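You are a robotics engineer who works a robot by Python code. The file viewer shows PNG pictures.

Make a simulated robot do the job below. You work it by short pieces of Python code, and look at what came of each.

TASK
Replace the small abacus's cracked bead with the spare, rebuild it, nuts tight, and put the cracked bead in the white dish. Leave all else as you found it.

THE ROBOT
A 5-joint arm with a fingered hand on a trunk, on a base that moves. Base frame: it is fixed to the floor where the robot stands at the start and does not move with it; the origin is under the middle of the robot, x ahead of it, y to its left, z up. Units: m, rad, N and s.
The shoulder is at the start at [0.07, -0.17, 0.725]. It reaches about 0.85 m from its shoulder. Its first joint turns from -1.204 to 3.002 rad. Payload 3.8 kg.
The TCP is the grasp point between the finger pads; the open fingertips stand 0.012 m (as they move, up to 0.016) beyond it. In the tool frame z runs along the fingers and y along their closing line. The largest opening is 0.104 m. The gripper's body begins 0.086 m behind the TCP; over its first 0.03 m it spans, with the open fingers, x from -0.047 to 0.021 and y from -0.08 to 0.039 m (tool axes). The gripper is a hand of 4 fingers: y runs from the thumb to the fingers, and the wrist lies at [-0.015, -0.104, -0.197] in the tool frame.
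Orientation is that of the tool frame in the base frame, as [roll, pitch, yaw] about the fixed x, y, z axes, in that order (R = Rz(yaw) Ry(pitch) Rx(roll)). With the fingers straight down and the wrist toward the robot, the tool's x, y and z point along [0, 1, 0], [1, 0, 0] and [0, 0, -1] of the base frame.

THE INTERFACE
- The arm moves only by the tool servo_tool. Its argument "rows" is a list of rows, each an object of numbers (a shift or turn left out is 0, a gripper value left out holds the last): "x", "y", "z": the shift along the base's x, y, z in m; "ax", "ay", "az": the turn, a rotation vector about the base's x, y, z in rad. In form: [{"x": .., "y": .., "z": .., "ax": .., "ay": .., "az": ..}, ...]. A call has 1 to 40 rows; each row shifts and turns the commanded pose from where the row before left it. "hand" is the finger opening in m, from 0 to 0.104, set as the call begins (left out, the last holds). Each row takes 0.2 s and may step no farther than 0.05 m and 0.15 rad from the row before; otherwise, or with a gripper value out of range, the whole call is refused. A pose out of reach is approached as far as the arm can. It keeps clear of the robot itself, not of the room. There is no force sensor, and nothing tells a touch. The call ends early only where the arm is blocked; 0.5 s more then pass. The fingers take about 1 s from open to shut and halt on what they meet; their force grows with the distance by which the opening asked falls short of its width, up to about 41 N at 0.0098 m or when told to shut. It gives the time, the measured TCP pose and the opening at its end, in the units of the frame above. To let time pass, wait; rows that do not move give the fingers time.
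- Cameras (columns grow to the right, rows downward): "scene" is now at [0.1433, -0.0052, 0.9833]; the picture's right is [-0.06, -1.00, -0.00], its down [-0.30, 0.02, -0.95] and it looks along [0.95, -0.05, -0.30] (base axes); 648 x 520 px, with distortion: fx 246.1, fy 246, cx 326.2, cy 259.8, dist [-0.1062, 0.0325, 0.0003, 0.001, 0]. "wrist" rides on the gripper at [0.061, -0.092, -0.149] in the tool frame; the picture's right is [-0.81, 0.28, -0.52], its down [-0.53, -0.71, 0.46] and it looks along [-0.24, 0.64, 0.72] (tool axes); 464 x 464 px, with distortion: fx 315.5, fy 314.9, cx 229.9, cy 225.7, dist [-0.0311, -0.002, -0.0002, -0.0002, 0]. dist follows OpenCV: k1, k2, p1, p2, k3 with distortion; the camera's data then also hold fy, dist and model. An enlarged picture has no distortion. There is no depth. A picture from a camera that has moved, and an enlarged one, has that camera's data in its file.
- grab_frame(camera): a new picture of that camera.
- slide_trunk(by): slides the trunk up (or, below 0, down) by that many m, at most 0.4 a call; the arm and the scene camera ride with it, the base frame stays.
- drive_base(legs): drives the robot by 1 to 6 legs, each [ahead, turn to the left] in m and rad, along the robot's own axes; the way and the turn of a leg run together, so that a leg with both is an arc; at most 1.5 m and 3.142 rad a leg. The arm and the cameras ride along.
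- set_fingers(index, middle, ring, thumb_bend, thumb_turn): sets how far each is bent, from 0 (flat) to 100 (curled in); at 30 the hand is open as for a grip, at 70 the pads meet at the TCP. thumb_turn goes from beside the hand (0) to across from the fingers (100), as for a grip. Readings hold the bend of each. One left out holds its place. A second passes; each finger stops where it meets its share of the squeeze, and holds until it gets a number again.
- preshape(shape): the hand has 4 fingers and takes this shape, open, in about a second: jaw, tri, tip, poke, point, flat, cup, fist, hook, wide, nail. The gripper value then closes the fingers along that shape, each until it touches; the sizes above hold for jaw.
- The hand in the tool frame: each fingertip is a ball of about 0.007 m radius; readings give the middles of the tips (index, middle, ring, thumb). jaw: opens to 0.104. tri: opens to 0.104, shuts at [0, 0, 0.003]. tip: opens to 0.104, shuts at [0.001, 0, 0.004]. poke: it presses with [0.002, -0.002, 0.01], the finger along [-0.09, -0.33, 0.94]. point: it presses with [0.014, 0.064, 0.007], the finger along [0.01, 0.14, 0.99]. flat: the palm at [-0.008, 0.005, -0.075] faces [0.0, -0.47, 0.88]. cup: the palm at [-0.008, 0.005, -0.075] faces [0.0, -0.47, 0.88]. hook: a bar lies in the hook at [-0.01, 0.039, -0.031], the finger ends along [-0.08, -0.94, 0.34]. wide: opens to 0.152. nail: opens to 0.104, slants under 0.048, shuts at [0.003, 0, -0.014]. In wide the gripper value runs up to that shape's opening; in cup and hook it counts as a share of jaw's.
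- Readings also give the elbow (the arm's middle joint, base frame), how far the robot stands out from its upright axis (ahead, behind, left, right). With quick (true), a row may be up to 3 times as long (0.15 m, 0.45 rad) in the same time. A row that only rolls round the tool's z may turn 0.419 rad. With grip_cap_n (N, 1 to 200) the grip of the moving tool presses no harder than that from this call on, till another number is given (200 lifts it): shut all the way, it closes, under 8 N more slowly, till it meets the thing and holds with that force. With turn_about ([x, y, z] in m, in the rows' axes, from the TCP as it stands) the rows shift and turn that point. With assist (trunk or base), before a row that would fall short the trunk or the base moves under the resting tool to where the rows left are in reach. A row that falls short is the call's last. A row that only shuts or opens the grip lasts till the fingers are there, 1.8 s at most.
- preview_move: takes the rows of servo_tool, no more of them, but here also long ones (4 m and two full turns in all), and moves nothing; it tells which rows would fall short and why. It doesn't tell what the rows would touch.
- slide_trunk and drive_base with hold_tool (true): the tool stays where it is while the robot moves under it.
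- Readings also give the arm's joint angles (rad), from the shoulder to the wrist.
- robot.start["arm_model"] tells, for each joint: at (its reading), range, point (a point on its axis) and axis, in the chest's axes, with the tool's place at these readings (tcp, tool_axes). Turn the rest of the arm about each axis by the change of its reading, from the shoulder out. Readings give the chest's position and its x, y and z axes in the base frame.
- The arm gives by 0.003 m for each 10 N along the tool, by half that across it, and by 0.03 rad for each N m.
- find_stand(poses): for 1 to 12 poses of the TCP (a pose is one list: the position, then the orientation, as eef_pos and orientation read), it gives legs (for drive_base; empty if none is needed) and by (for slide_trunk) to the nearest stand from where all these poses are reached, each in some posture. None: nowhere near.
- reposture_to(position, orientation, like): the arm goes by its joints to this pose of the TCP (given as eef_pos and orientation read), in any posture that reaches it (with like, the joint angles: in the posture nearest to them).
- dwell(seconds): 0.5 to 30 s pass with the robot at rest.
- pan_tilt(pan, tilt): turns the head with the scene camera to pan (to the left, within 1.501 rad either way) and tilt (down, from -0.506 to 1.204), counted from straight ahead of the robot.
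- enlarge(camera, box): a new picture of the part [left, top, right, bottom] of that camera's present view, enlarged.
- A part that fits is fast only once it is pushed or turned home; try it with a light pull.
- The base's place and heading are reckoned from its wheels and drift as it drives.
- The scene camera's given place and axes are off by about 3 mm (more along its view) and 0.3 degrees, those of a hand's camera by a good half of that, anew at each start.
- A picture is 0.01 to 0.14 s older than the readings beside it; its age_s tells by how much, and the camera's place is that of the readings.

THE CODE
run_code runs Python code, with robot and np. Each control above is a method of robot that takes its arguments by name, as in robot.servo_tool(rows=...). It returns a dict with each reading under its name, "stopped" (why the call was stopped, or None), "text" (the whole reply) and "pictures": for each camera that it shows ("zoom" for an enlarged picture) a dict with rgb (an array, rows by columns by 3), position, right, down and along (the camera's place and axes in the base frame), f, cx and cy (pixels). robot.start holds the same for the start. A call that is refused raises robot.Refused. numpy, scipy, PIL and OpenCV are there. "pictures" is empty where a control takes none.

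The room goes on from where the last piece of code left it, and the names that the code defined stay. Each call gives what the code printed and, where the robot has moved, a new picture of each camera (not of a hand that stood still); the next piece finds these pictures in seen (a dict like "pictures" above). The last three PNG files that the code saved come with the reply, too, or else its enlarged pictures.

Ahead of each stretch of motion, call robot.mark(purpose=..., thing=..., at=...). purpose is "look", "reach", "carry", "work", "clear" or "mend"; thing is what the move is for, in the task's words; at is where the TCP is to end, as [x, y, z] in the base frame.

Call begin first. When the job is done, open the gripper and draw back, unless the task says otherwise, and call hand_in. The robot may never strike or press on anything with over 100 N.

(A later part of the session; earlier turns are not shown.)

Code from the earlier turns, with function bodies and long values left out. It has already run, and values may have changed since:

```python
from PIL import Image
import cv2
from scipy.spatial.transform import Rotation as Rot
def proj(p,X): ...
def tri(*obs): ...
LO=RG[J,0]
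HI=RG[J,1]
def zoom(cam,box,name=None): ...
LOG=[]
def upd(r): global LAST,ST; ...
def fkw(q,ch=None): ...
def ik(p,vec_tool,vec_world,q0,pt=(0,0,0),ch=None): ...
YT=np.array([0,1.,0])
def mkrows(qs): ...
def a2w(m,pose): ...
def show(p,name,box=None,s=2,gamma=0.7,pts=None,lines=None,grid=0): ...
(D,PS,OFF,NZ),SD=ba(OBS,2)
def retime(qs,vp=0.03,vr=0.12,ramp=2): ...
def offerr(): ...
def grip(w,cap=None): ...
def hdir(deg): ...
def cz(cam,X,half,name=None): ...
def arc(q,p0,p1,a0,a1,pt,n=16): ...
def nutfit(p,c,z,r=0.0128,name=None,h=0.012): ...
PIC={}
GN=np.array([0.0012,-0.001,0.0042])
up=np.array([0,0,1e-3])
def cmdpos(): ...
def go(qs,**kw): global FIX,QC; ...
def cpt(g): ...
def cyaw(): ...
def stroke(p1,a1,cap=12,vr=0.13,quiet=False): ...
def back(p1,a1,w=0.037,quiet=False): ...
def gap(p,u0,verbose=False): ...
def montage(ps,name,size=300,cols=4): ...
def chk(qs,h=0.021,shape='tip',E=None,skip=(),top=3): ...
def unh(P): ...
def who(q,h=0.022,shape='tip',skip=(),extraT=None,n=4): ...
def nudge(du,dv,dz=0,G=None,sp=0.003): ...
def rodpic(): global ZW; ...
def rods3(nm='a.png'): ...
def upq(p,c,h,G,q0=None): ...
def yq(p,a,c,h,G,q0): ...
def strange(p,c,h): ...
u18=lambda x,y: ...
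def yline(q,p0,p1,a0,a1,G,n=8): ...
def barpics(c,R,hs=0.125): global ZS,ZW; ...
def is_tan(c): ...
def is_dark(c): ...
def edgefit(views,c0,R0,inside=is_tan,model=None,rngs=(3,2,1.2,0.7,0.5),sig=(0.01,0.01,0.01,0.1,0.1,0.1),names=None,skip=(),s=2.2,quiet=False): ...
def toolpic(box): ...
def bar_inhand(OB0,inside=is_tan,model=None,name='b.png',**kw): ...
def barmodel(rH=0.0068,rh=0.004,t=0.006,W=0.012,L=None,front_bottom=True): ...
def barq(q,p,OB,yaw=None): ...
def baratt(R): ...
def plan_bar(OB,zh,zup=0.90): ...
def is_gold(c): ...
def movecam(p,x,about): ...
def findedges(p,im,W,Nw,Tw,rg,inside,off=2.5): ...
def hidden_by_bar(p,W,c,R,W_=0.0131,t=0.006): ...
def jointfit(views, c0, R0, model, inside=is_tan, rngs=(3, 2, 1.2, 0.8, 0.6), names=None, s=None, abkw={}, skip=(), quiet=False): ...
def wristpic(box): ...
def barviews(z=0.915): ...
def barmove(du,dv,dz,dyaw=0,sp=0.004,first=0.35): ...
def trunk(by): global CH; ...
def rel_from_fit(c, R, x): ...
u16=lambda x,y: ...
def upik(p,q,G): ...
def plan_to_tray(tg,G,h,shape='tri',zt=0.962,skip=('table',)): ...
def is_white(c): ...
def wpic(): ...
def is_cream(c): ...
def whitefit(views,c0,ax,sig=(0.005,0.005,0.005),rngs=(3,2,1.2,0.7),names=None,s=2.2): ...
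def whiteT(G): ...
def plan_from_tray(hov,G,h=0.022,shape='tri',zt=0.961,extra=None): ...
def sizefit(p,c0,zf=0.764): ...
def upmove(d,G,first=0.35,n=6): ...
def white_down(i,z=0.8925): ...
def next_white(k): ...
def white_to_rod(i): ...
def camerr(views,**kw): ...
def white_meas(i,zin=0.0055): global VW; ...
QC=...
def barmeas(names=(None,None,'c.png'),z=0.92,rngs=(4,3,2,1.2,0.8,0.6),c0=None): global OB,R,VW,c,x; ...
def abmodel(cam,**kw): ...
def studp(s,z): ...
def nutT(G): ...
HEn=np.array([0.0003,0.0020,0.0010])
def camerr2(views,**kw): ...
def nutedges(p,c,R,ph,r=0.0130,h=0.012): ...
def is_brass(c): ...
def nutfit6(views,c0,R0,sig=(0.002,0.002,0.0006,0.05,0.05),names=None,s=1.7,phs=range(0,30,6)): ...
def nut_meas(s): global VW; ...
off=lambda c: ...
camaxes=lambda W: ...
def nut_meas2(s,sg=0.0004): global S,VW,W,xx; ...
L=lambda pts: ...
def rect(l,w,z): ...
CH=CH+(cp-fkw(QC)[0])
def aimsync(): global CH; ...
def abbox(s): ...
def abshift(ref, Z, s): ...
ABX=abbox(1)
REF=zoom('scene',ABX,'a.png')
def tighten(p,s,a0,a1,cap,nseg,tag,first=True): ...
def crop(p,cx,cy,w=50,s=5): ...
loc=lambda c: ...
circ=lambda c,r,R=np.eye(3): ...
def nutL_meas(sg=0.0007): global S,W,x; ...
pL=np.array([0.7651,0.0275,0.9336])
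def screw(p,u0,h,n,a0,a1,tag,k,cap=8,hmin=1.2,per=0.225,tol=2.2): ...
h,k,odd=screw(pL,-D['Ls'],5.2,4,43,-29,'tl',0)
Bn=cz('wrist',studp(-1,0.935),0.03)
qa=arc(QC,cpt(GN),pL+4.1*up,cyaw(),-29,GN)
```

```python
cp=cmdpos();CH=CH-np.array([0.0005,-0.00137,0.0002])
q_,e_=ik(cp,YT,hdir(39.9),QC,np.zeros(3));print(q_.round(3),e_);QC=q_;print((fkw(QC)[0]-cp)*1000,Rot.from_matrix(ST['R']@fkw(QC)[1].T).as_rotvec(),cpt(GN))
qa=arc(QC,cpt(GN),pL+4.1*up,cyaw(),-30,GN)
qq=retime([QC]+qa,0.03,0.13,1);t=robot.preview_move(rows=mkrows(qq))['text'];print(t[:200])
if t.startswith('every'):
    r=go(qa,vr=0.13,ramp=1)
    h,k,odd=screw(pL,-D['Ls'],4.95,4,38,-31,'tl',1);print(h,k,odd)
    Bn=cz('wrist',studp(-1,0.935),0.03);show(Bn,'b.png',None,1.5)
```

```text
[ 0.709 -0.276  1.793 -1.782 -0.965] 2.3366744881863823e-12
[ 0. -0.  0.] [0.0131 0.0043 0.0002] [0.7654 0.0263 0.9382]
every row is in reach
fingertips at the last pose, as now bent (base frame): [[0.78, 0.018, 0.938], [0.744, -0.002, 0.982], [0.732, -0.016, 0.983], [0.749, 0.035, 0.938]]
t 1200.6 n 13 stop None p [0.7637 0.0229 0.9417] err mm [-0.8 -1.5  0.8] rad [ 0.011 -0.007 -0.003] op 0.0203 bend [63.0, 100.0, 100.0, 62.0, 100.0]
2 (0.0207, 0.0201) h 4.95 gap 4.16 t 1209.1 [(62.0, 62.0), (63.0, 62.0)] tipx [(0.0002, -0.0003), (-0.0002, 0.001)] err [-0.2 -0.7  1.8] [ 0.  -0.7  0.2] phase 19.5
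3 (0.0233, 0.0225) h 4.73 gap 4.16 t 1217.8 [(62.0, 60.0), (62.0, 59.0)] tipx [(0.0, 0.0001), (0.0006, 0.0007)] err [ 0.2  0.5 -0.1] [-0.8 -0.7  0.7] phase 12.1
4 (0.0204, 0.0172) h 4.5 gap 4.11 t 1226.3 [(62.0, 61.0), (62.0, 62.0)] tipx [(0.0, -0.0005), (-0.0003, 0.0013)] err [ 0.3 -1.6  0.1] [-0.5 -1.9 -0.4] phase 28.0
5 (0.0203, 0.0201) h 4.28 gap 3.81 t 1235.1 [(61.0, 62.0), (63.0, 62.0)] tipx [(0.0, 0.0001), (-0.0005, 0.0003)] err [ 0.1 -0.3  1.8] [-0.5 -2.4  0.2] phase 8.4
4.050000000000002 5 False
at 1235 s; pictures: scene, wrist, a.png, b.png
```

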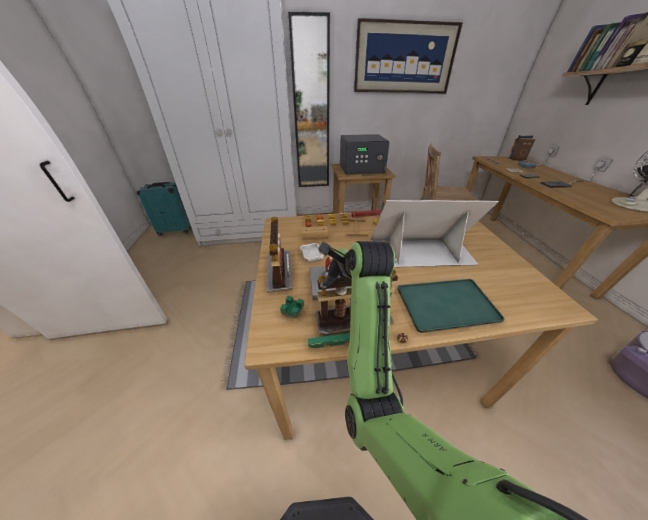

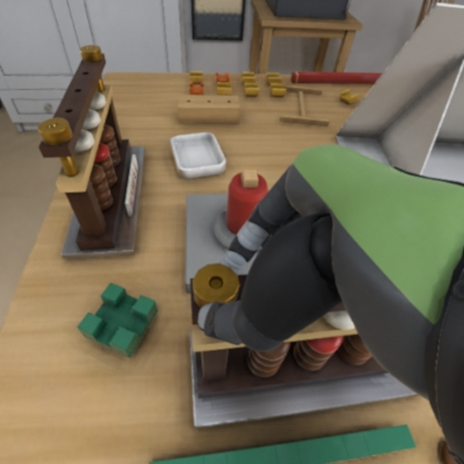

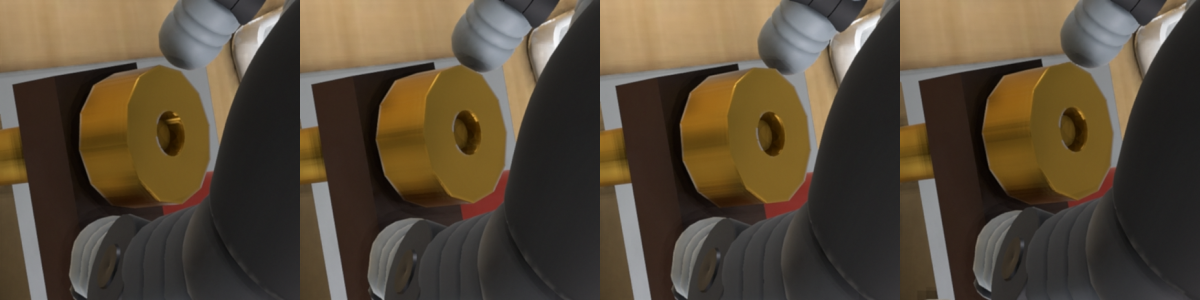

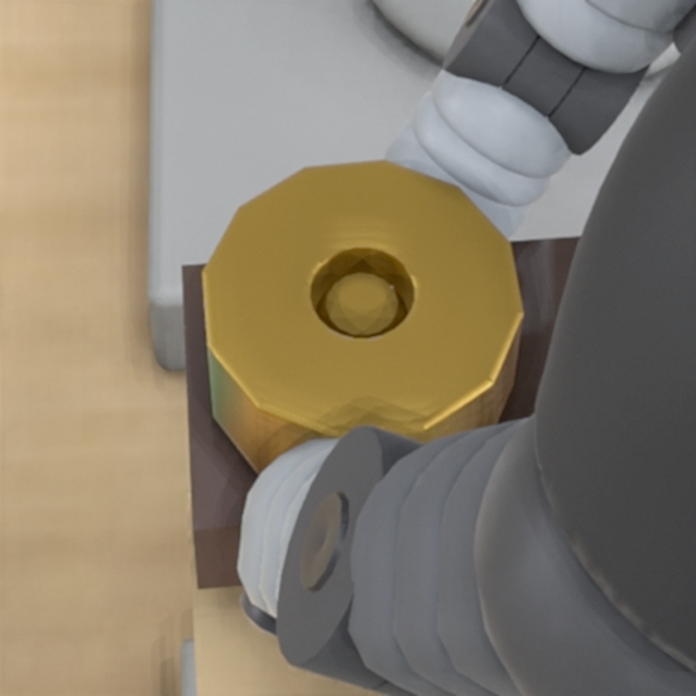

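```python
aimsync()
print(tri((PIC['tl5start'],269,198),(Bn,241,195)),pL,cpt(GN),ST['p']+ST['R']@GN)
for L_ in LOG[-12:]:
    g=L_['p']+L_['R']@GN;y=L_['R'][:,1];tp=np.array(L_['tips']);m=L_['p']+L_['R']@((tp[0]+tp[3])/2)
    print(L_['t'],'op',L_['op'],'yaw',round(np.degrees(np.arctan2(y[1],y[0])),1),'ytilt',round(np.degrees(y[2]),1),((g-pL)*1000).round(1),'tips mid',((m-pL)*1000).round(1))
for k_ in range(1,6): print(nutfit(PIC[f'tl{k_}start'],pL+HEn,D['zn']+0.0045))
```

```text
aim drift [ 0.03 -0.72  0.15] reading - aim [-0.51 -1.73  0.07]
(array([0.7659, 0.0299, 0.9437]), [0.0004, 0.0004]) [0.7651 0.0275 0.9336] [0.7651 0.0268 0.9369] [0.7647 0.0251 0.937 ]
1204.9 op 0.0384 yaw 38.1 ytilt 0.3 [-0.2 -0.7  6.1] tips mid [ 0.3 -1.5  7.2]
1206.2 op 0.0207 yaw 38.0 ytilt 0.5 [-0.5 -0.9  6.2] tips mid [-0.4 -2.2  6.8]
1209.1 op 0.0201 yaw -31.1 ytilt -0.0 [ 0.  -0.7  4.1] tips mid [-0.8 -1.2  4. ]
1213.4 op 0.0392 yaw 37.9 ytilt 0.5 [0.2 0.5 3.9] tips mid [0.6 0.  4.9]
1214.7 op 0.0233 yaw 37.9 ytilt 0.5 [0.7 0.6 4. ] tips mid [ 0.7 -0.3  5.4]
1217.8 op 0.0225 yaw -31.1 ytilt 0.2 [-0.7 -0.7  4.3] tips mid [-2.2 -1.   5. ]
1222.0 op 0.0372 yaw 37.8 ytilt 0.6 [ 0.3 -1.6  3.8] tips mid [ 1.6 -1.4  4.8]
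1223.1 op 0.0204 yaw 37.7 ytilt 0.6 [ 1.1 -0.5  4.4] tips mid [ 1.6 -1.5  5.6]
1226.3 op 0.0172 yaw -31.3 ytilt 0.5 [-0.4 -1.9  3. ] tips mid [-1.5 -2.1  3. ]
1230.5 op 0.0341 yaw 37.9 ytilt 0.6 [ 0.1 -0.3  5.4] tips mid [0.8 0.3 5.7]
1232.0 op 0.0203 yaw 37.9 ytilt 0.6 [ 0.1 -1.9  4.6] tips mid [ 0.7 -2.6  5.5]
1235.1 op 0.0201 yaw -31.1 ytilt 0.1 [-0.4 -2.4  3.4] tips mid [-2.4 -3.2  3.8]
{'c': array([0.7655, 0.0297]), 'z': 0.944, 'ph': 22.0, 'r': 0.01341, 'top': [(560, 22), (560, 21), (560, 22), (560, 23), (559, 22)]}
{'c': array([0.7652, 0.0296]), 'z': 0.9439, 'ph': 19.5, 'r': 0.01342, 'top': [(610, 20), (610, 19), (610, 20), (610, 20), (608, 20)]}
{'c': array([0.7648, 0.0299]), 'z': 0.9431, 'ph': 11.6, 'r': 0.01345, 'top': [(635, 12), (635, 12), (635, 12), (620, 12), (564, 6)]}
{'c': array([0.7651, 0.0292]), 'z': 0.9436, 'ph': 28.0, 'r': 0.01335, 'top': [(629, 28), (628, 28), (628, 29), (626, 28), (618, 28)]}
{'c': array([0.765 , 0.0303]), 'z': 0.9443, 'ph': 9.3, 'r': 0.01338, 'top': [(625, 9), (625, 9), (624, 8), (624, 9), (624, 8)]}
at 1235 s; pictures: scene, wrist
```

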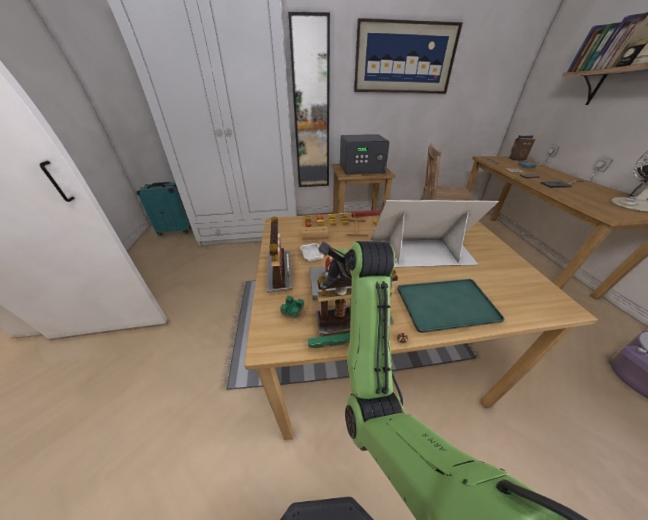

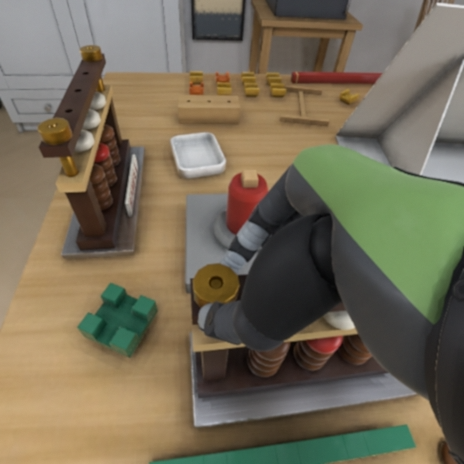

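```python
pL=np.array([0.7654,0.0297,0.9336])
robot.mark(purpose='work',thing='left nut',at=[float(a) for a in pL+[0,0,0.007]])
h,k,odd=screw(pL,-D['Ls'],4.1,8,37.5,-31,'tl',k,per=0.215);print(h,k,odd)
Bn=cz('wrist',studp(-1,0.935),0.03);show(Bn,'b.png',None,1.5)
```

```text
6 (0.0211, 0.0205) h 4.1 gap 3.86 t 1243.9 [(63.0, 60.0), (63.0, 61.0)] tipx [(0.0013, 0.0003), (0.0002, 0.0008)] err [ 0.7 -0.8  0.4] [ 1.1 -1.   0.8] phase 7.1
7 (0.0215, 0.0223) h 3.88 gap 3.26 t 1252.9 [(63.0, 59.0), (63.0, 59.0)] tipx [(0.0006, 0.0002), (-0.0002, 0.0013)] err [ 0.2 -0.7  1.1] [ 1.9 -1.5 -0.7] phase 29.3
8 (0.0204, 0.0199) h 3.67 gap 3.36 t 1261.8 [(61.0, 61.0), (62.0, 62.0)] tipx [(0.0002, -0.0002), (-0.0004, 0.0006)] err [-0.5  0.   1.3] [-1.5 -1.2  0.3] phase 6.7
9 (0.0212, 0.0221) h 3.46 gap 3.26 t 1270.5 [(62.0, 60.0), (62.0, 60.0)] tipx [(0.0001, 0.0001), (0.0018, 0.0025)] err [-0.3 -0.9 -1.1] [ 0.3 -1.2  0.7] phase 20.8
10 (0.0192, 0.019) h 3.24 gap 3.51 t 1279.3 [(62.0, 61.0), (63.0, 62.0)] tipx [(-0.0002, 0.0004), (-0.0002, 0.0008)] err [-0.7 -2.3  0.4] [-0.5 -1.1  1.1] phase 8.7
11 (0.0219, 0.0201) h 3.03 gap 3.41 t 1288.0 [(62.0, 60.0), (62.0, 61.0)] tipx [(0.0009, -0.0002), (0.0004, 0.0004)] err [-0.7 -1.2  0. ] [-0.3 -1.9  0.6] phase 7.4
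12 (0.0201, 0.021) h 2.81 gap 2.81 t 1298.0 [(61.0, 61.0), (62.0, 62.0)] tipx [(-0.0004, 0.0012), (0.0006, -0.0006)] err [-0.9 -0.7 -0.4] [-2.1 -2.5  0.7] phase 16.5
13 (0.0216, 0.0192) h 2.6 gap 2.76 t 1306.6 [(61.0, 61.0), (61.0, 62.0)] tipx [(-0.0002, -0.0003), (0.001, -0.0007)] err [-0.3 -2.1  0.5] [-0.3 -3.   0.4] phase 5.1
2.380000000000001 13 False
at 1307 s; pictures: scene, wrist, a.png, b.png
```

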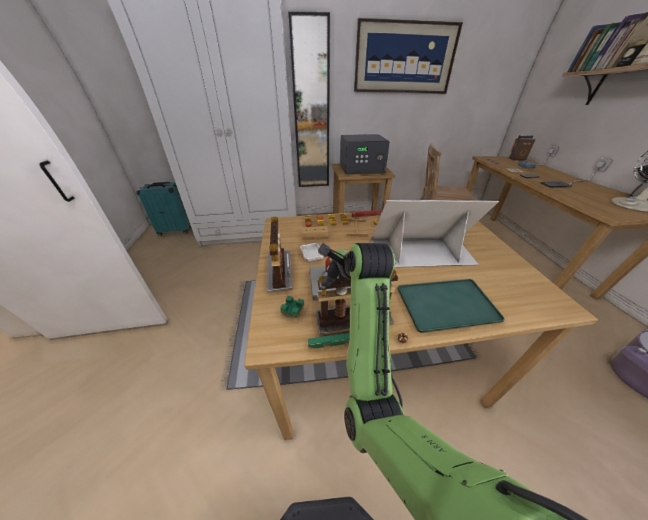

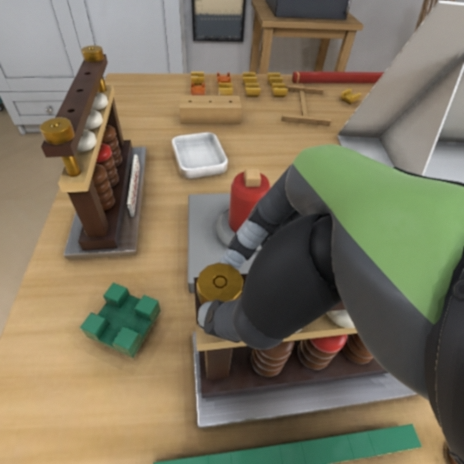

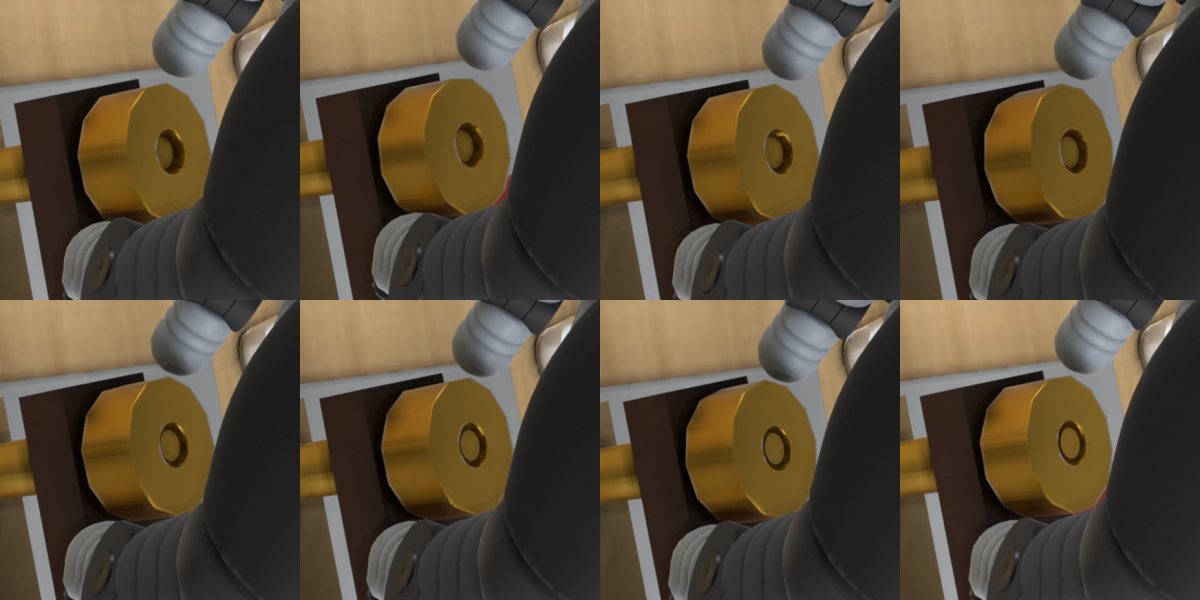

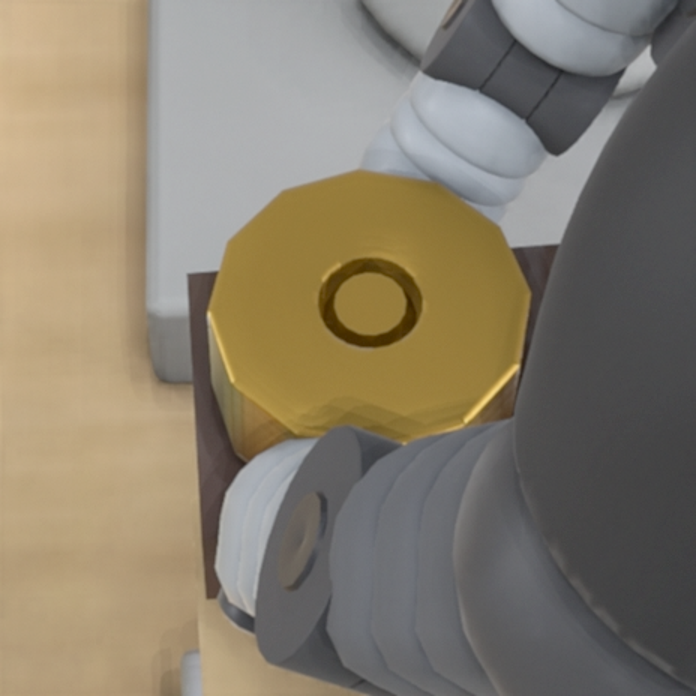

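```python
aimsync()
robot.mark(purpose='work',thing='left nut',at=[float(a) for a in pL+[0,0,0.006]])
h,k,odd=screw(pL,-D['Ls'],2.65,7,37.5,-31,'tl',k,per=0.215);print(h,k,odd)
Bn=cz('wrist',studp(-1,0.935),0.03);show(Bn,'b.png',None,1.5)
```

```text
aim drift [-1.44 -2.15 -0.08] reading - aim [ 1.18 -0.87  0.51]
14 (0.0178, 0.0169) h 2.65 gap 2.51 t 1315.4 [(63.0, 61.0), (62.0, 62.0)] tipx [(0.0005, 0.0001), (0.001, -0.0005)] err [-0.3  1.4  1. ] [ 0.8 -0.4  0.8] phase 20.9
15 (0.0218, 0.0195) h 2.44 gap 2.26 t 1325.1 [(62.0, 60.0), (62.0, 61.0)] tipx [(-0.0002, -0.0002), (-0.0002, -0.0004)] err [-0.7 -0.1 -0.4] [ 0.7 -1.8 -0.3] phase 21.7
16 (0.0223, 0.0207) h 2.22 gap 2.66 t 1334.0 [(62.0, 61.0), (62.0, 61.0)] tipx [(0.0004, 0.0011), (0.0017, 0.0008)] err [-1.2 -0.6 -1.1] [-0.2 -1.5 -0.1] phase 10.1
17 (0.024, 0.0221) h 2.01 gap 2.46 t 1342.8 [(62.0, 59.0), (62.0, 60.0)] tipx [(-0.0001, 0.0002), (-0.0003, 0.0006)] err [-1.8 -2.2 -1.2] [-0.9 -1.   0.5] phase 23.2
18 (0.0218, 0.0219) h 1.79 gap 2.71 t 1351.4 [(62.0, 62.0), (62.0, 62.0)] tipx [(-0.0001, -0.0012), (0.0004, 0.0001)] err [-0.1 -0.5  0.8] [-1.4 -1.   0.4] phase 2.5
19 (0.0217, 0.0187) h 1.58 gap 2.16 t 1360.1 [(62.0, 62.0), (62.0, 63.0)] tipx [(0.0, -0.0003), (0.0, -0.0002)] err [-1.5 -1.7 -0.2] [-0.4 -1.5  0.3] phase 18.6
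20 (0.0208, 0.0198) h 1.36 gap 2.31 t 1368.7 [(61.0, 61.0), (62.0, 61.0)] tipx [(0.0, 0.0001), (0.001, 0.0008)] err [-1.1 -2.4 -0.7] [-1.5 -2.5 -1.2] phase 17.9
1.145 20 False
at 1369 s; pictures: scene, wrist, a.png, b.png
```

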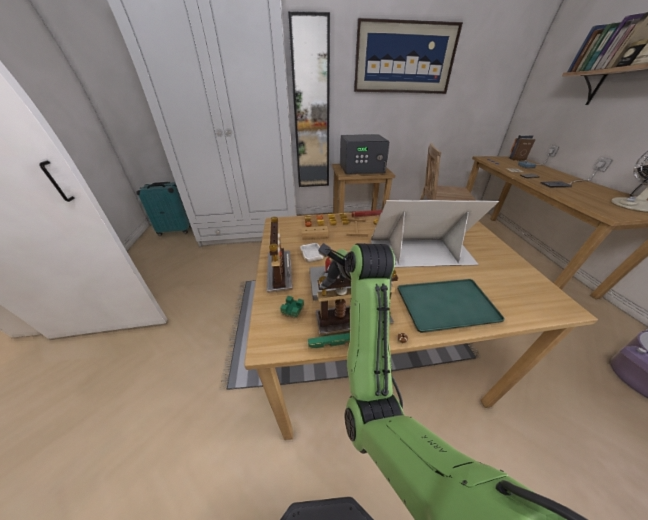

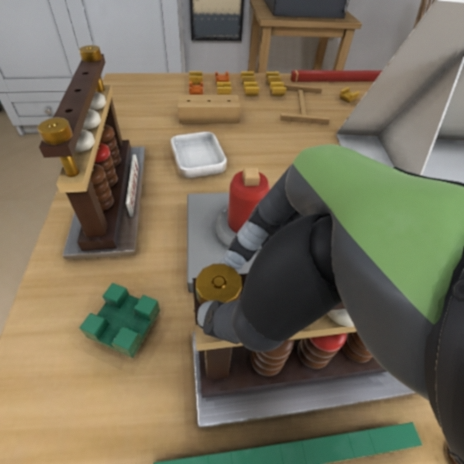

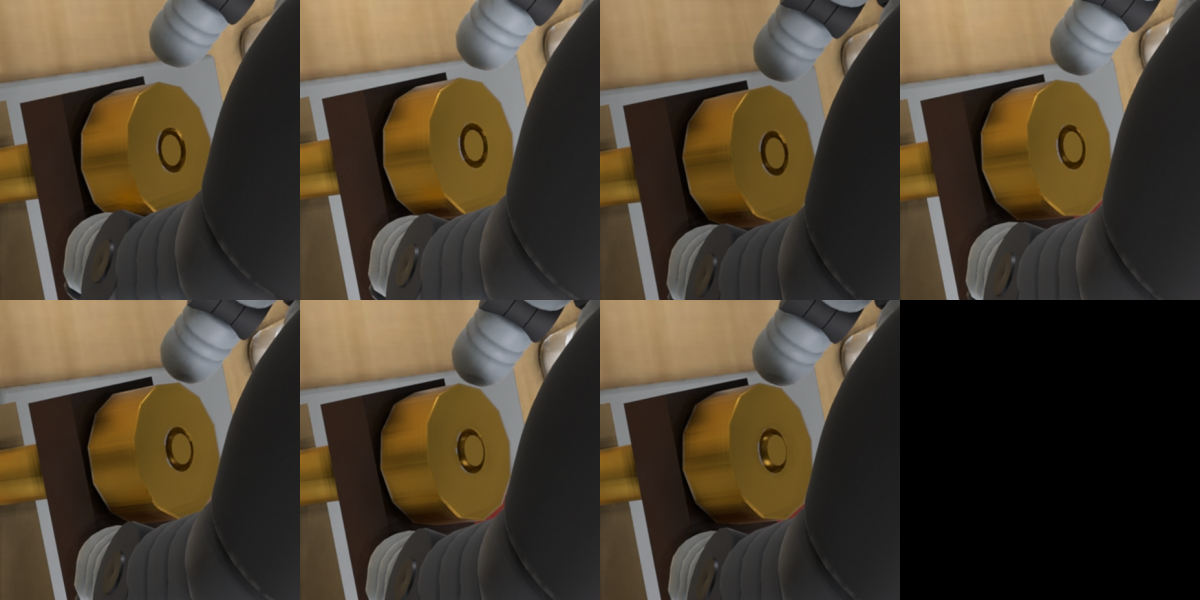

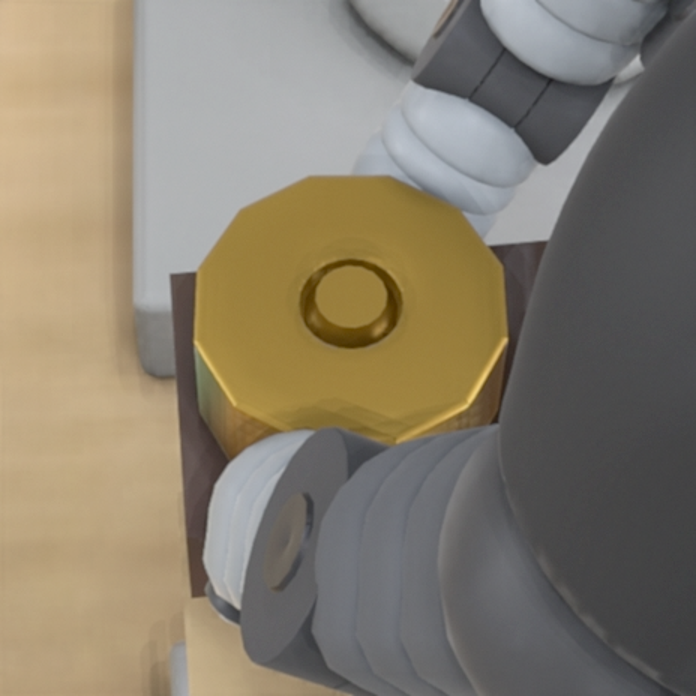

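```python
aimsync();pL=pL+[0.0003,0.0004,0]
robot.mark(purpose='work',thing='left nut',at=[float(a) for a in pL+[0,0,0.005]])
h,k,odd=screw(pL,-D['Ls'],1.4,6,37.5,-31,'tl',k,cap=9,per=0.21);print(h,k,odd)
Bn=cz('wrist',studp(-1,0.935),0.03);show(Bn,'b.png',None,1.5)
```

```text
aim drift [-1.37 -1.95 -0.2 ] reading - aim [-0.08 -0.56 -0.96]
21 (0.0229, 0.0206) h 1.4 gap 2.11 t 1377.6 [(63.0, 59.0), (63.0, 60.0)] tipx [(0.0, -0.0003), (0.0008, 0.001)] err [ 0.2 -0.6  0.9] [0.8 0.  0.1] phase 1.4
22 (0.0189, 0.0169) h 1.19 gap 2.16 t 1386.3 [(64.0, 60.0), (62.0, 62.0)] tipx [(-0.0001, -0.0007), (0.0001, -0.0003)] err [-0.1 -0.6  0.4] [ 1.1 -1.2  0.5] phase 1.3
23 (0.0245, 0.0202) h 0.98 gap 1.61 t 1395.3 [(63.0, 60.0), (63.0, 62.0)] tipx [(0.0013, 0.0009), (0.0013, 0.0012)] err [-0.6 -1.   0. ] [ 0.2 -1.8 -0. ] phase 25.7
24 (0.0193, 0.0185) h 0.77 gap 1.71 t 1404.2 [(62.0, 61.0), (62.0, 61.0)] tipx [(0.0001, 0.0), (0.0001, 0.0013)] err [-0.3 -0.9  0.4] [-1.3 -2.1  0.7] phase 4.9
25 (0.0245, 0.0237) h 0.56 gap 1.16 t 1414.3 [(62.0, 59.0), (63.0, 60.0)] tipx [(0.0, 0.0003), (0.0011, -0.0002)] err [-0.4 -0.8 -1.1] [-0.3 -1.5  0.6] phase 15.4
26 (0.0181, 0.0165) h 0.35 gap 0.46 t 1423.0 [(62.0, 62.0), (61.0, 63.0)] tipx [(0.0006, 0.0), (0.0007, 0.0034)] err [-1.2 -1.1  1.1] [-0.7  1.4 -0.6] phase 5.8
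0.1400000000000001 26 False
at 1423 s; pictures: scene, wrist, a.png, b.png
```

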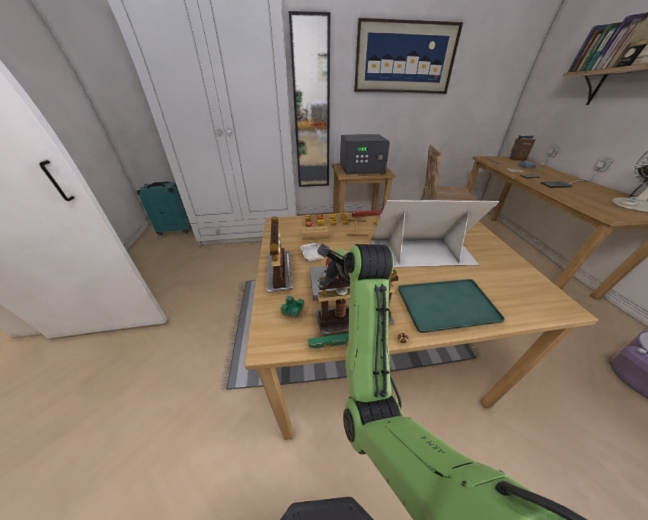

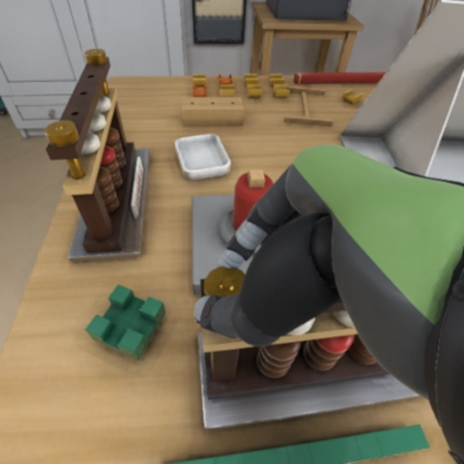

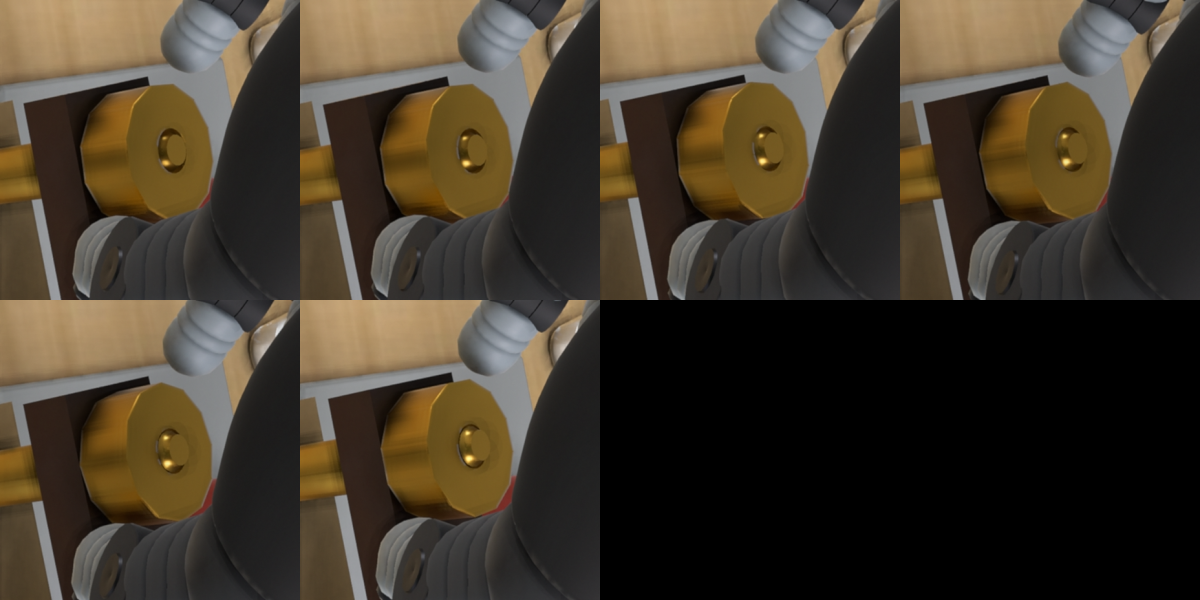

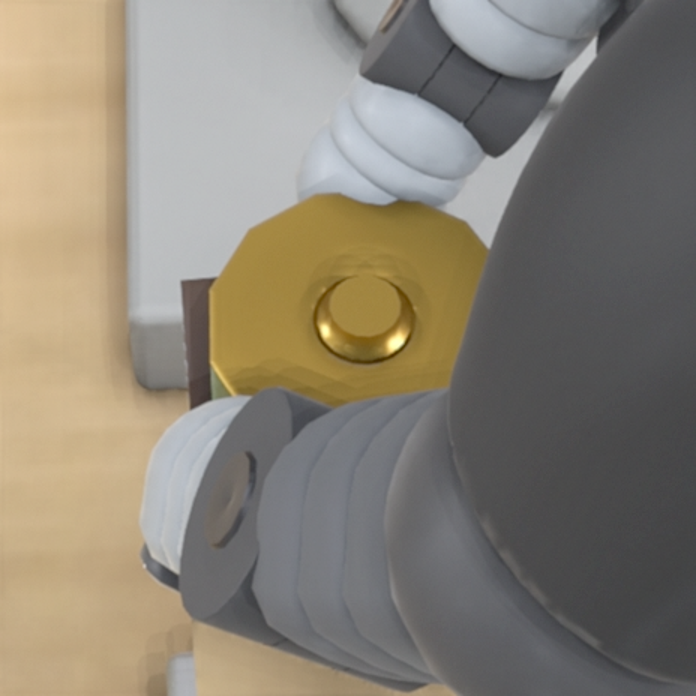

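```python
aimsync();Zn=zoom('scene',ABX)
a=np.dstack([REF['rgb'].mean(2),Zn['rgb'].mean(2),Zn['rgb'].mean(2)]).astype(np.uint8);Image.fromarray(a).resize((1296,1040)).save('a.png')
print(LAST['text'])
for L_ in LOG[-6:]:
    g=L_['p']+L_['R']@GN;y=L_['R'][:,1];tp=np.array(L_['tips']);m=L_['p']+L_['R']@((tp[0]+tp[3])/2)
    print(L_['t'],'op',L_['op'],'yaw',round(np.degrees(np.arctan2(y[1],y[0])),1),'ytilt',round(np.degrees(y[2]),1),((g-pL)*1000).round(1),'tips mid',((m-pL)*1000).round(1),L_['c'],L_['Rc'][1,0])
print(tri((PIC['tl26start'],(472-300)*464/300,(446-300)*464/300),(Bn,364/1.5,317/1.5)),pL)
items=[('s1end',0,0),('s2start',0,0),('s2end',0,0),('tl24start',0,0),('tl25start',0,0),('tl26start',0,0)]
montage([PIC[k_] for k_,_,_ in items],'b.png',size=460,cols=3)
```

```text
aim drift [-1.16 -1.7   0.23] reading - aim [ 0.42  3.11 -0.86]
time: 1423.0
eef_pos: [0.7642, 0.0283, 0.9372]
orientation: [3.135, -0.537, 1.024]
opening: 0.0165
shape: tip
bend: [61.0, 100.0, 100.0, 63.0, 100.0]
fingertips: [[0.0007, 0.0167, 0.0055], [-0.0093, -0.0014, -0.0587], [-0.0252, -0.0037, -0.066], [0.0034, -0.017, 0.0025]]
joint angles: [0.611, -0.195, 0.0, 1.899, 0.0, -1.712, 0.557]
elbow: [0.4326, 0.0395, 0.8917]
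joints allow a turn about the tool's z of: [0.0, 0.0]
trunk travel left (down, up): [-0.598, 0.342]
robot x, y, heading: [0.1662, 0.2047, -0.22]
stands out: [0.653, 0.272, 0.309, 0.309]
chest position: [0.1761, 0.2035, 1.1461]
chest axes: [[0.9758, -0.2189, -0.0006], [0.2189, 0.9758, -0.0011], [0.0008, 0.0009, 1.0]]
head pan, tilt: [-0.082, 0.658]
1409.1 op 0.0391 yaw 36.6 ytilt 0.5 [-0.3 -0.8  0.1] tips mid [ 0.8 -0.7  0.9] [0.1755 0.2031 1.1454] -0.2193
1410.8 op 0.0245 yaw 36.7 ytilt 0.5 [-0.5 -0.7 -0.3] tips mid [-0.6 -1.8  0.5] [0.1755 0.2032 1.1454] -0.2193
1414.3 op 0.0237 yaw -31.9 ytilt -0.2 [-0.3 -1.5  1.8] tips mid [-0.9 -2.3  2.1] [0.176  0.2034 1.1454] -0.2191
1418.5 op 0.0375 yaw 36.9 ytilt 0.3 [-1.2 -1.1  2.3] tips mid [-0.2 -1.3  3.1] [0.1754 0.2032 1.1454] -0.2193
1420.0 op 0.0181 yaw 36.8 ytilt 0.3 [-1.1 -1.3  2.1] tips mid [-1.  -1.8  3.3] [0.1755 0.2032 1.1454] -0.2193
1423.0 op 0.0165 yaw -31.5 ytilt 0.3 [-0.7  1.4  0.6] tips mid [0.4 1.5 1.2] [0.1761 0.2035 1.1461] -0.2189
(array([0.7667, 0.0291, 0.9379]), [0.0003, 0.0003]) [0.7657 0.0301 0.9336]
at 1423 s; pictures: scene, wrist, a.png, b.png
```

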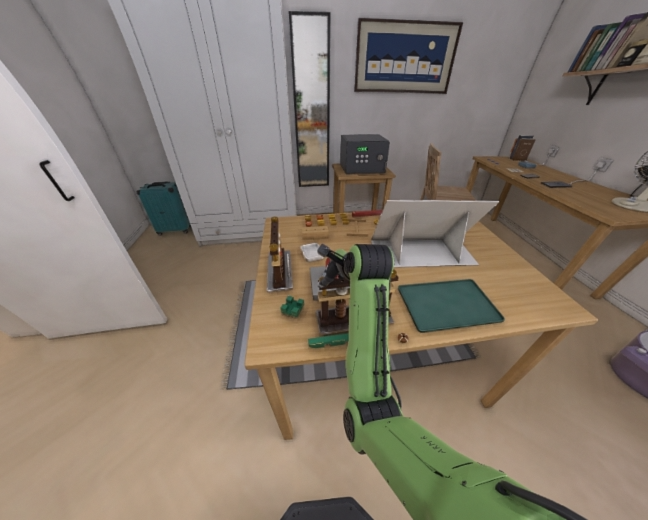

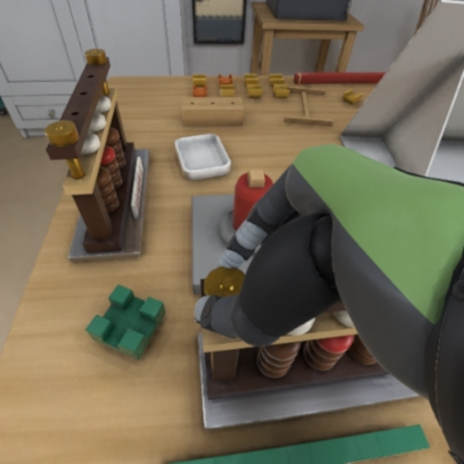

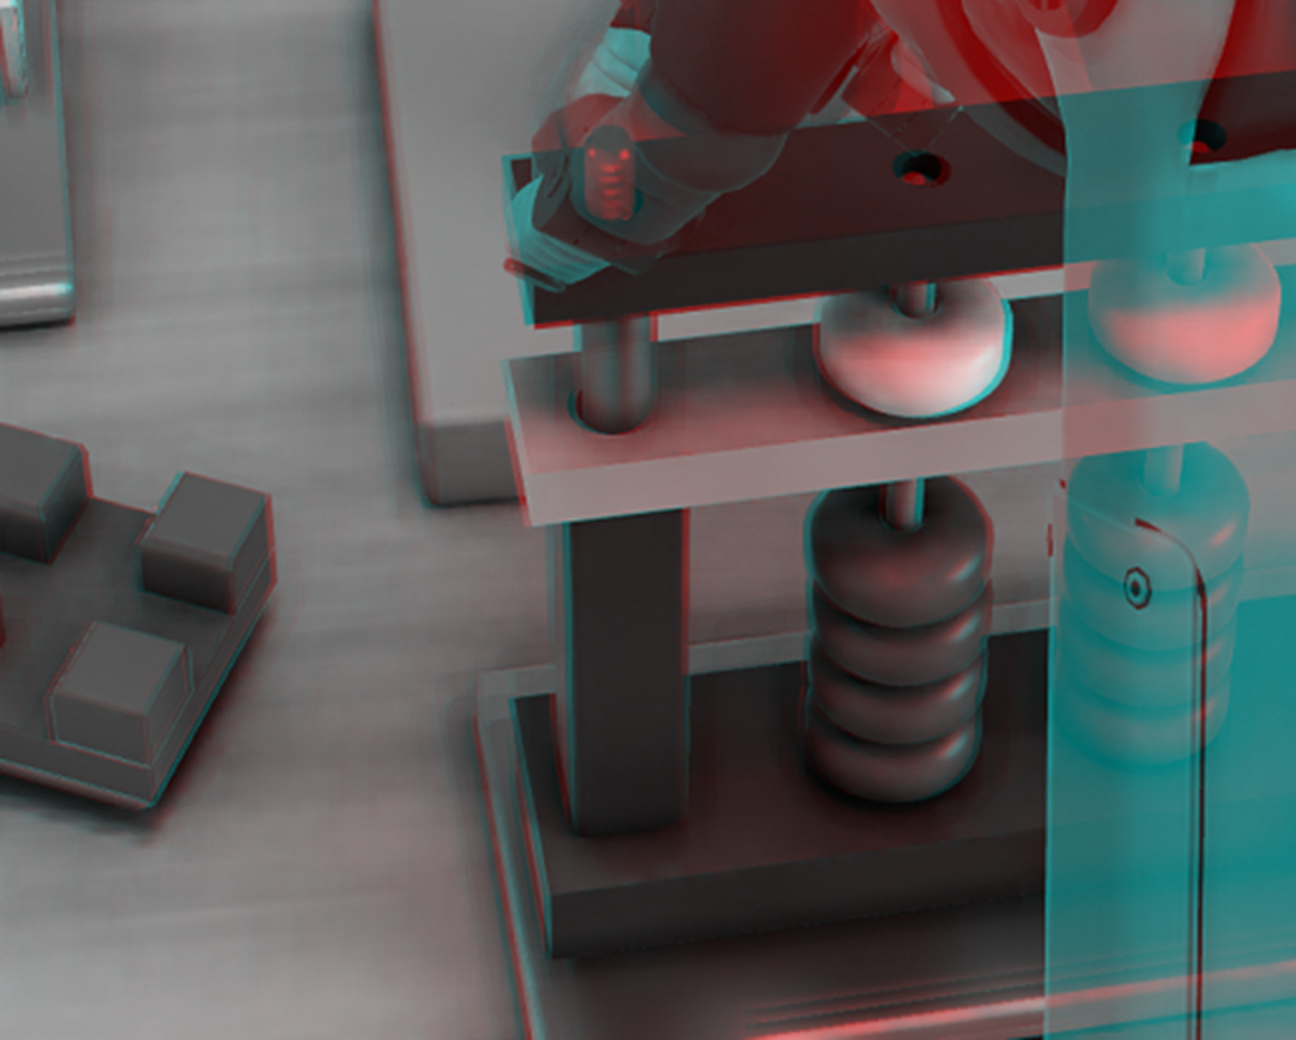

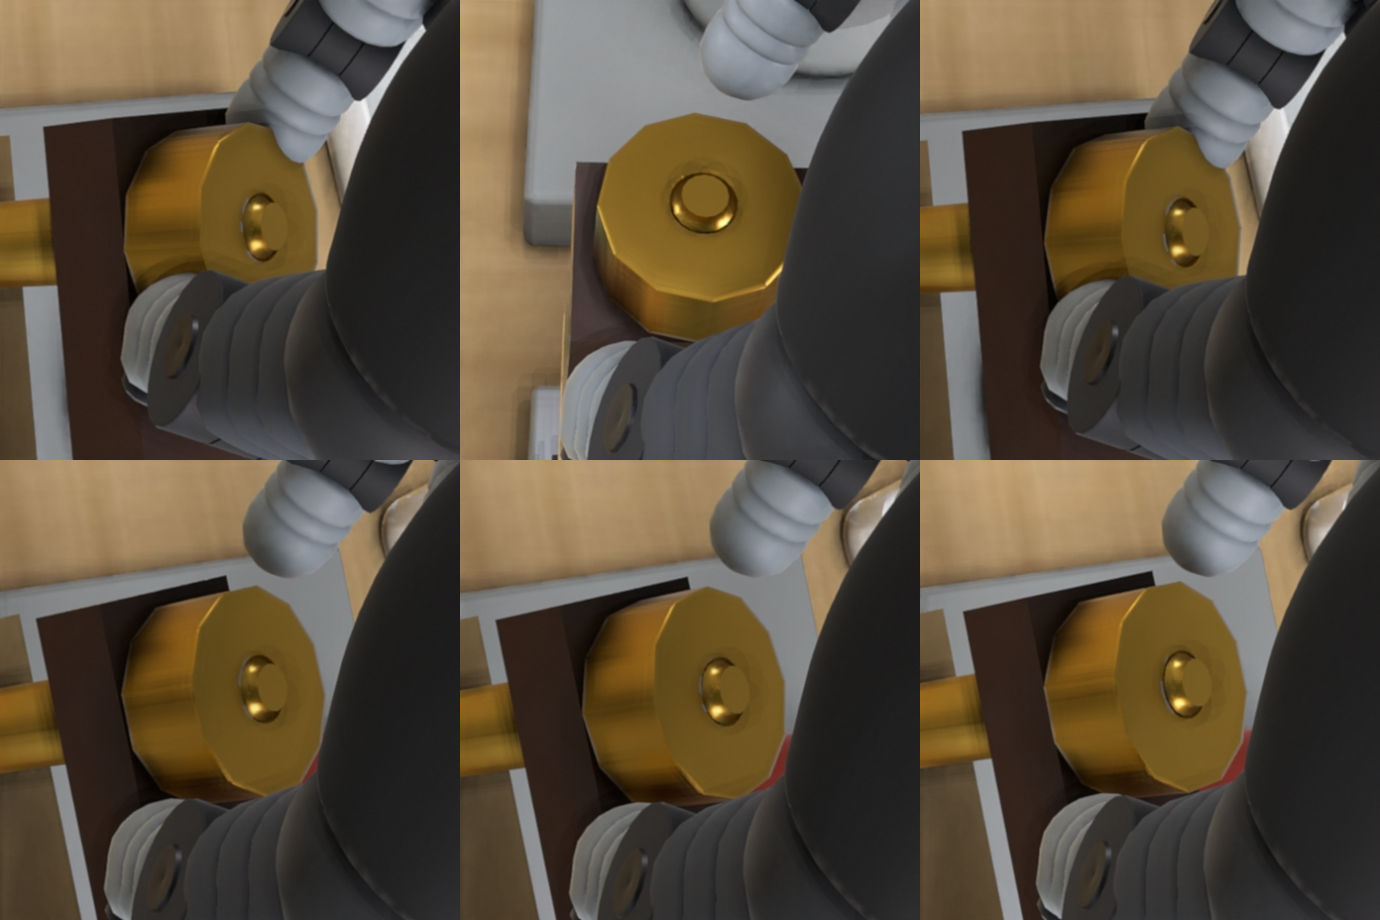

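```python
p_=robot.grab_frame(camera='scene')['pictures']['scene'];cn=a2w((-0.112,-0.039,0.767),PS[1]);uv=proj(p_,cn).ravel();ABX=[int(uv[0])-20,int(uv[1])-20,int(uv[0])+20,int(uv[1])+20];REF=zoom('scene',ABX,'c.png')
def abshift(ref,Z,s):
    uv=proj(ref,cn).ravel().astype(int);g=lambda p:p['rgb'].astype(np.float32).mean(2)
    a=g(ref)[uv[1]-40:uv[1]+30,uv[0]-30:uv[0]+45];m=cv2.matchTemplate(g(Z),a,cv2.TM_CCOEFF_NORMED);j,i=np.unravel_index(m.argmax(),m.shape)
    return np.round(np.array([i-(uv[0]-30),j-(uv[1]-40)])*np.linalg.norm(ref['position']-cn)/ref['f']*1000*1.5,1)
pL=np.array([0.7659,0.0298,0.9335])
robot.mark(purpose='work',thing='left nut',at=[float(a) for a in pL+[0,0,0.005]])
tighten(pL,-1,37.5,-30,11,3,'tl27')
```

```text
abacus moved
yaw 37 phase 4.0 abacus 0 None
yaw 15 phase 5.3 abacus [-1.4  0. ] (0.0195, 65.0, 62.0, 0.0023, -0.0049, array([ 0.5,  1.4, -0.4]))
yaw -8 phase 3.2 abacus [ 1.8 -0.4] (0.018, 67.0, 62.0, 0.0024, 0.0057, array([3. , 5.6, 1. ]))
yaw -30 phase 2.7 abacus [3.6 1.4] (0.0185, 66.0, 61.0, 0.0012, 0.0009, array([2.8, 4.4, 0.7]))
gap at start 0.71
at 1433 s; pictures: scene, wrist, c.png, a.png
```

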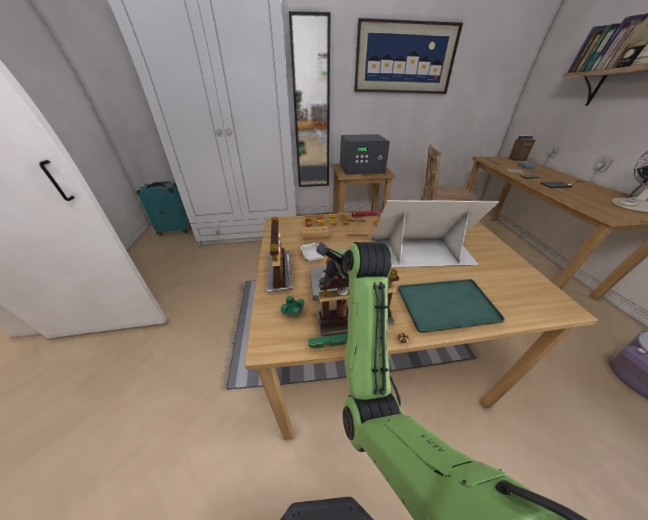

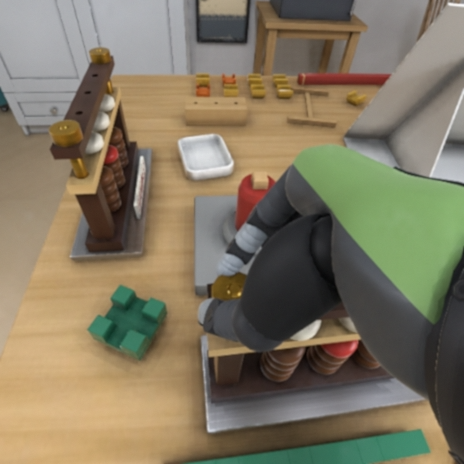

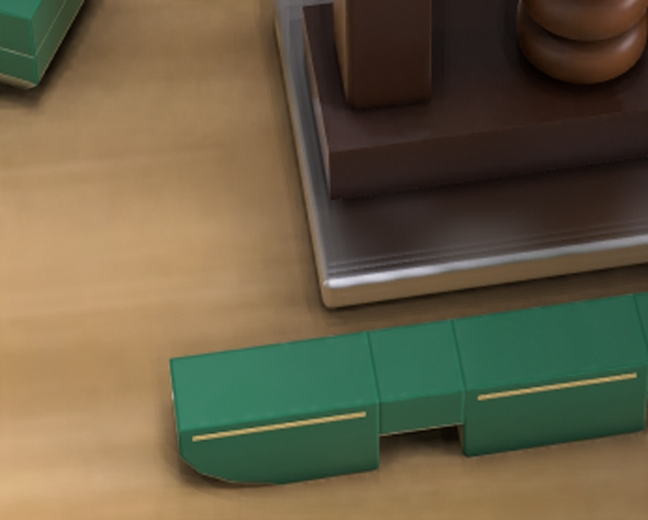

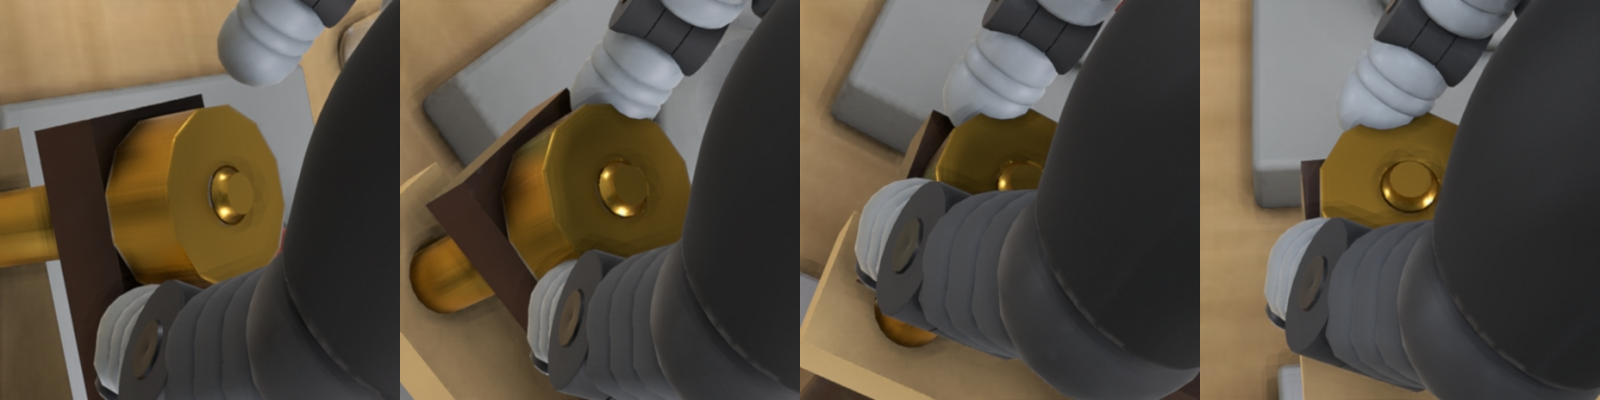

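```python
grip(0.039)
def holec(p):
    o=nutfit(p,pL+HEn,D['zn']);return proj(p,np.r_[o['c'],o['z']]).ravel().round().astype(int)
items=[('s1end',266,229),('s2end',266,234),('s3end',266,232),('tl25start',266,234),('tl26start',266,226),('tl27start',266,226)]
ims=[crop(PIC[k_],x_,y_,45,5) for k_,x_,y_ in items]
Image.fromarray(np.vstack([np.hstack(ims[:3]),np.hstack(ims[3:])])).save('a.png')
for k_,_,_ in items:
    p_=PIC[k_];c_=np.array([0.781,0.028,0.939]) if k_[0]=='s' else np.array([0.766,0.03,0.939]);d=c_-p_['position'];print(k_,p_['f'],np.linalg.norm(d).round(4),np.degrees(np.arcsin(-d[2]/np.linalg.norm(d))).round(1))
```

```text
t 1434.8 grip 0.039 stop None p [0.7661 0.0271 0.9372] op 0.0393 bend [54.0, 93.0, 95.0, 54.0, 100.0] tips [0.0003, 0.027, 0.0044] [-0.0004, -0.0268, 0.0024]
s1end 1437.1 0.1858 35.4
s2end 1453.3 0.1865 35.2
s3end 1457.1 0.1882 32.6
tl25start 1453.3 0.1862 39.0
tl26start 1442.0 0.1863 38.9
tl27start 1450.8 0.1865 39.5
at 1435 s; pictures: scene, wrist, a.png
```

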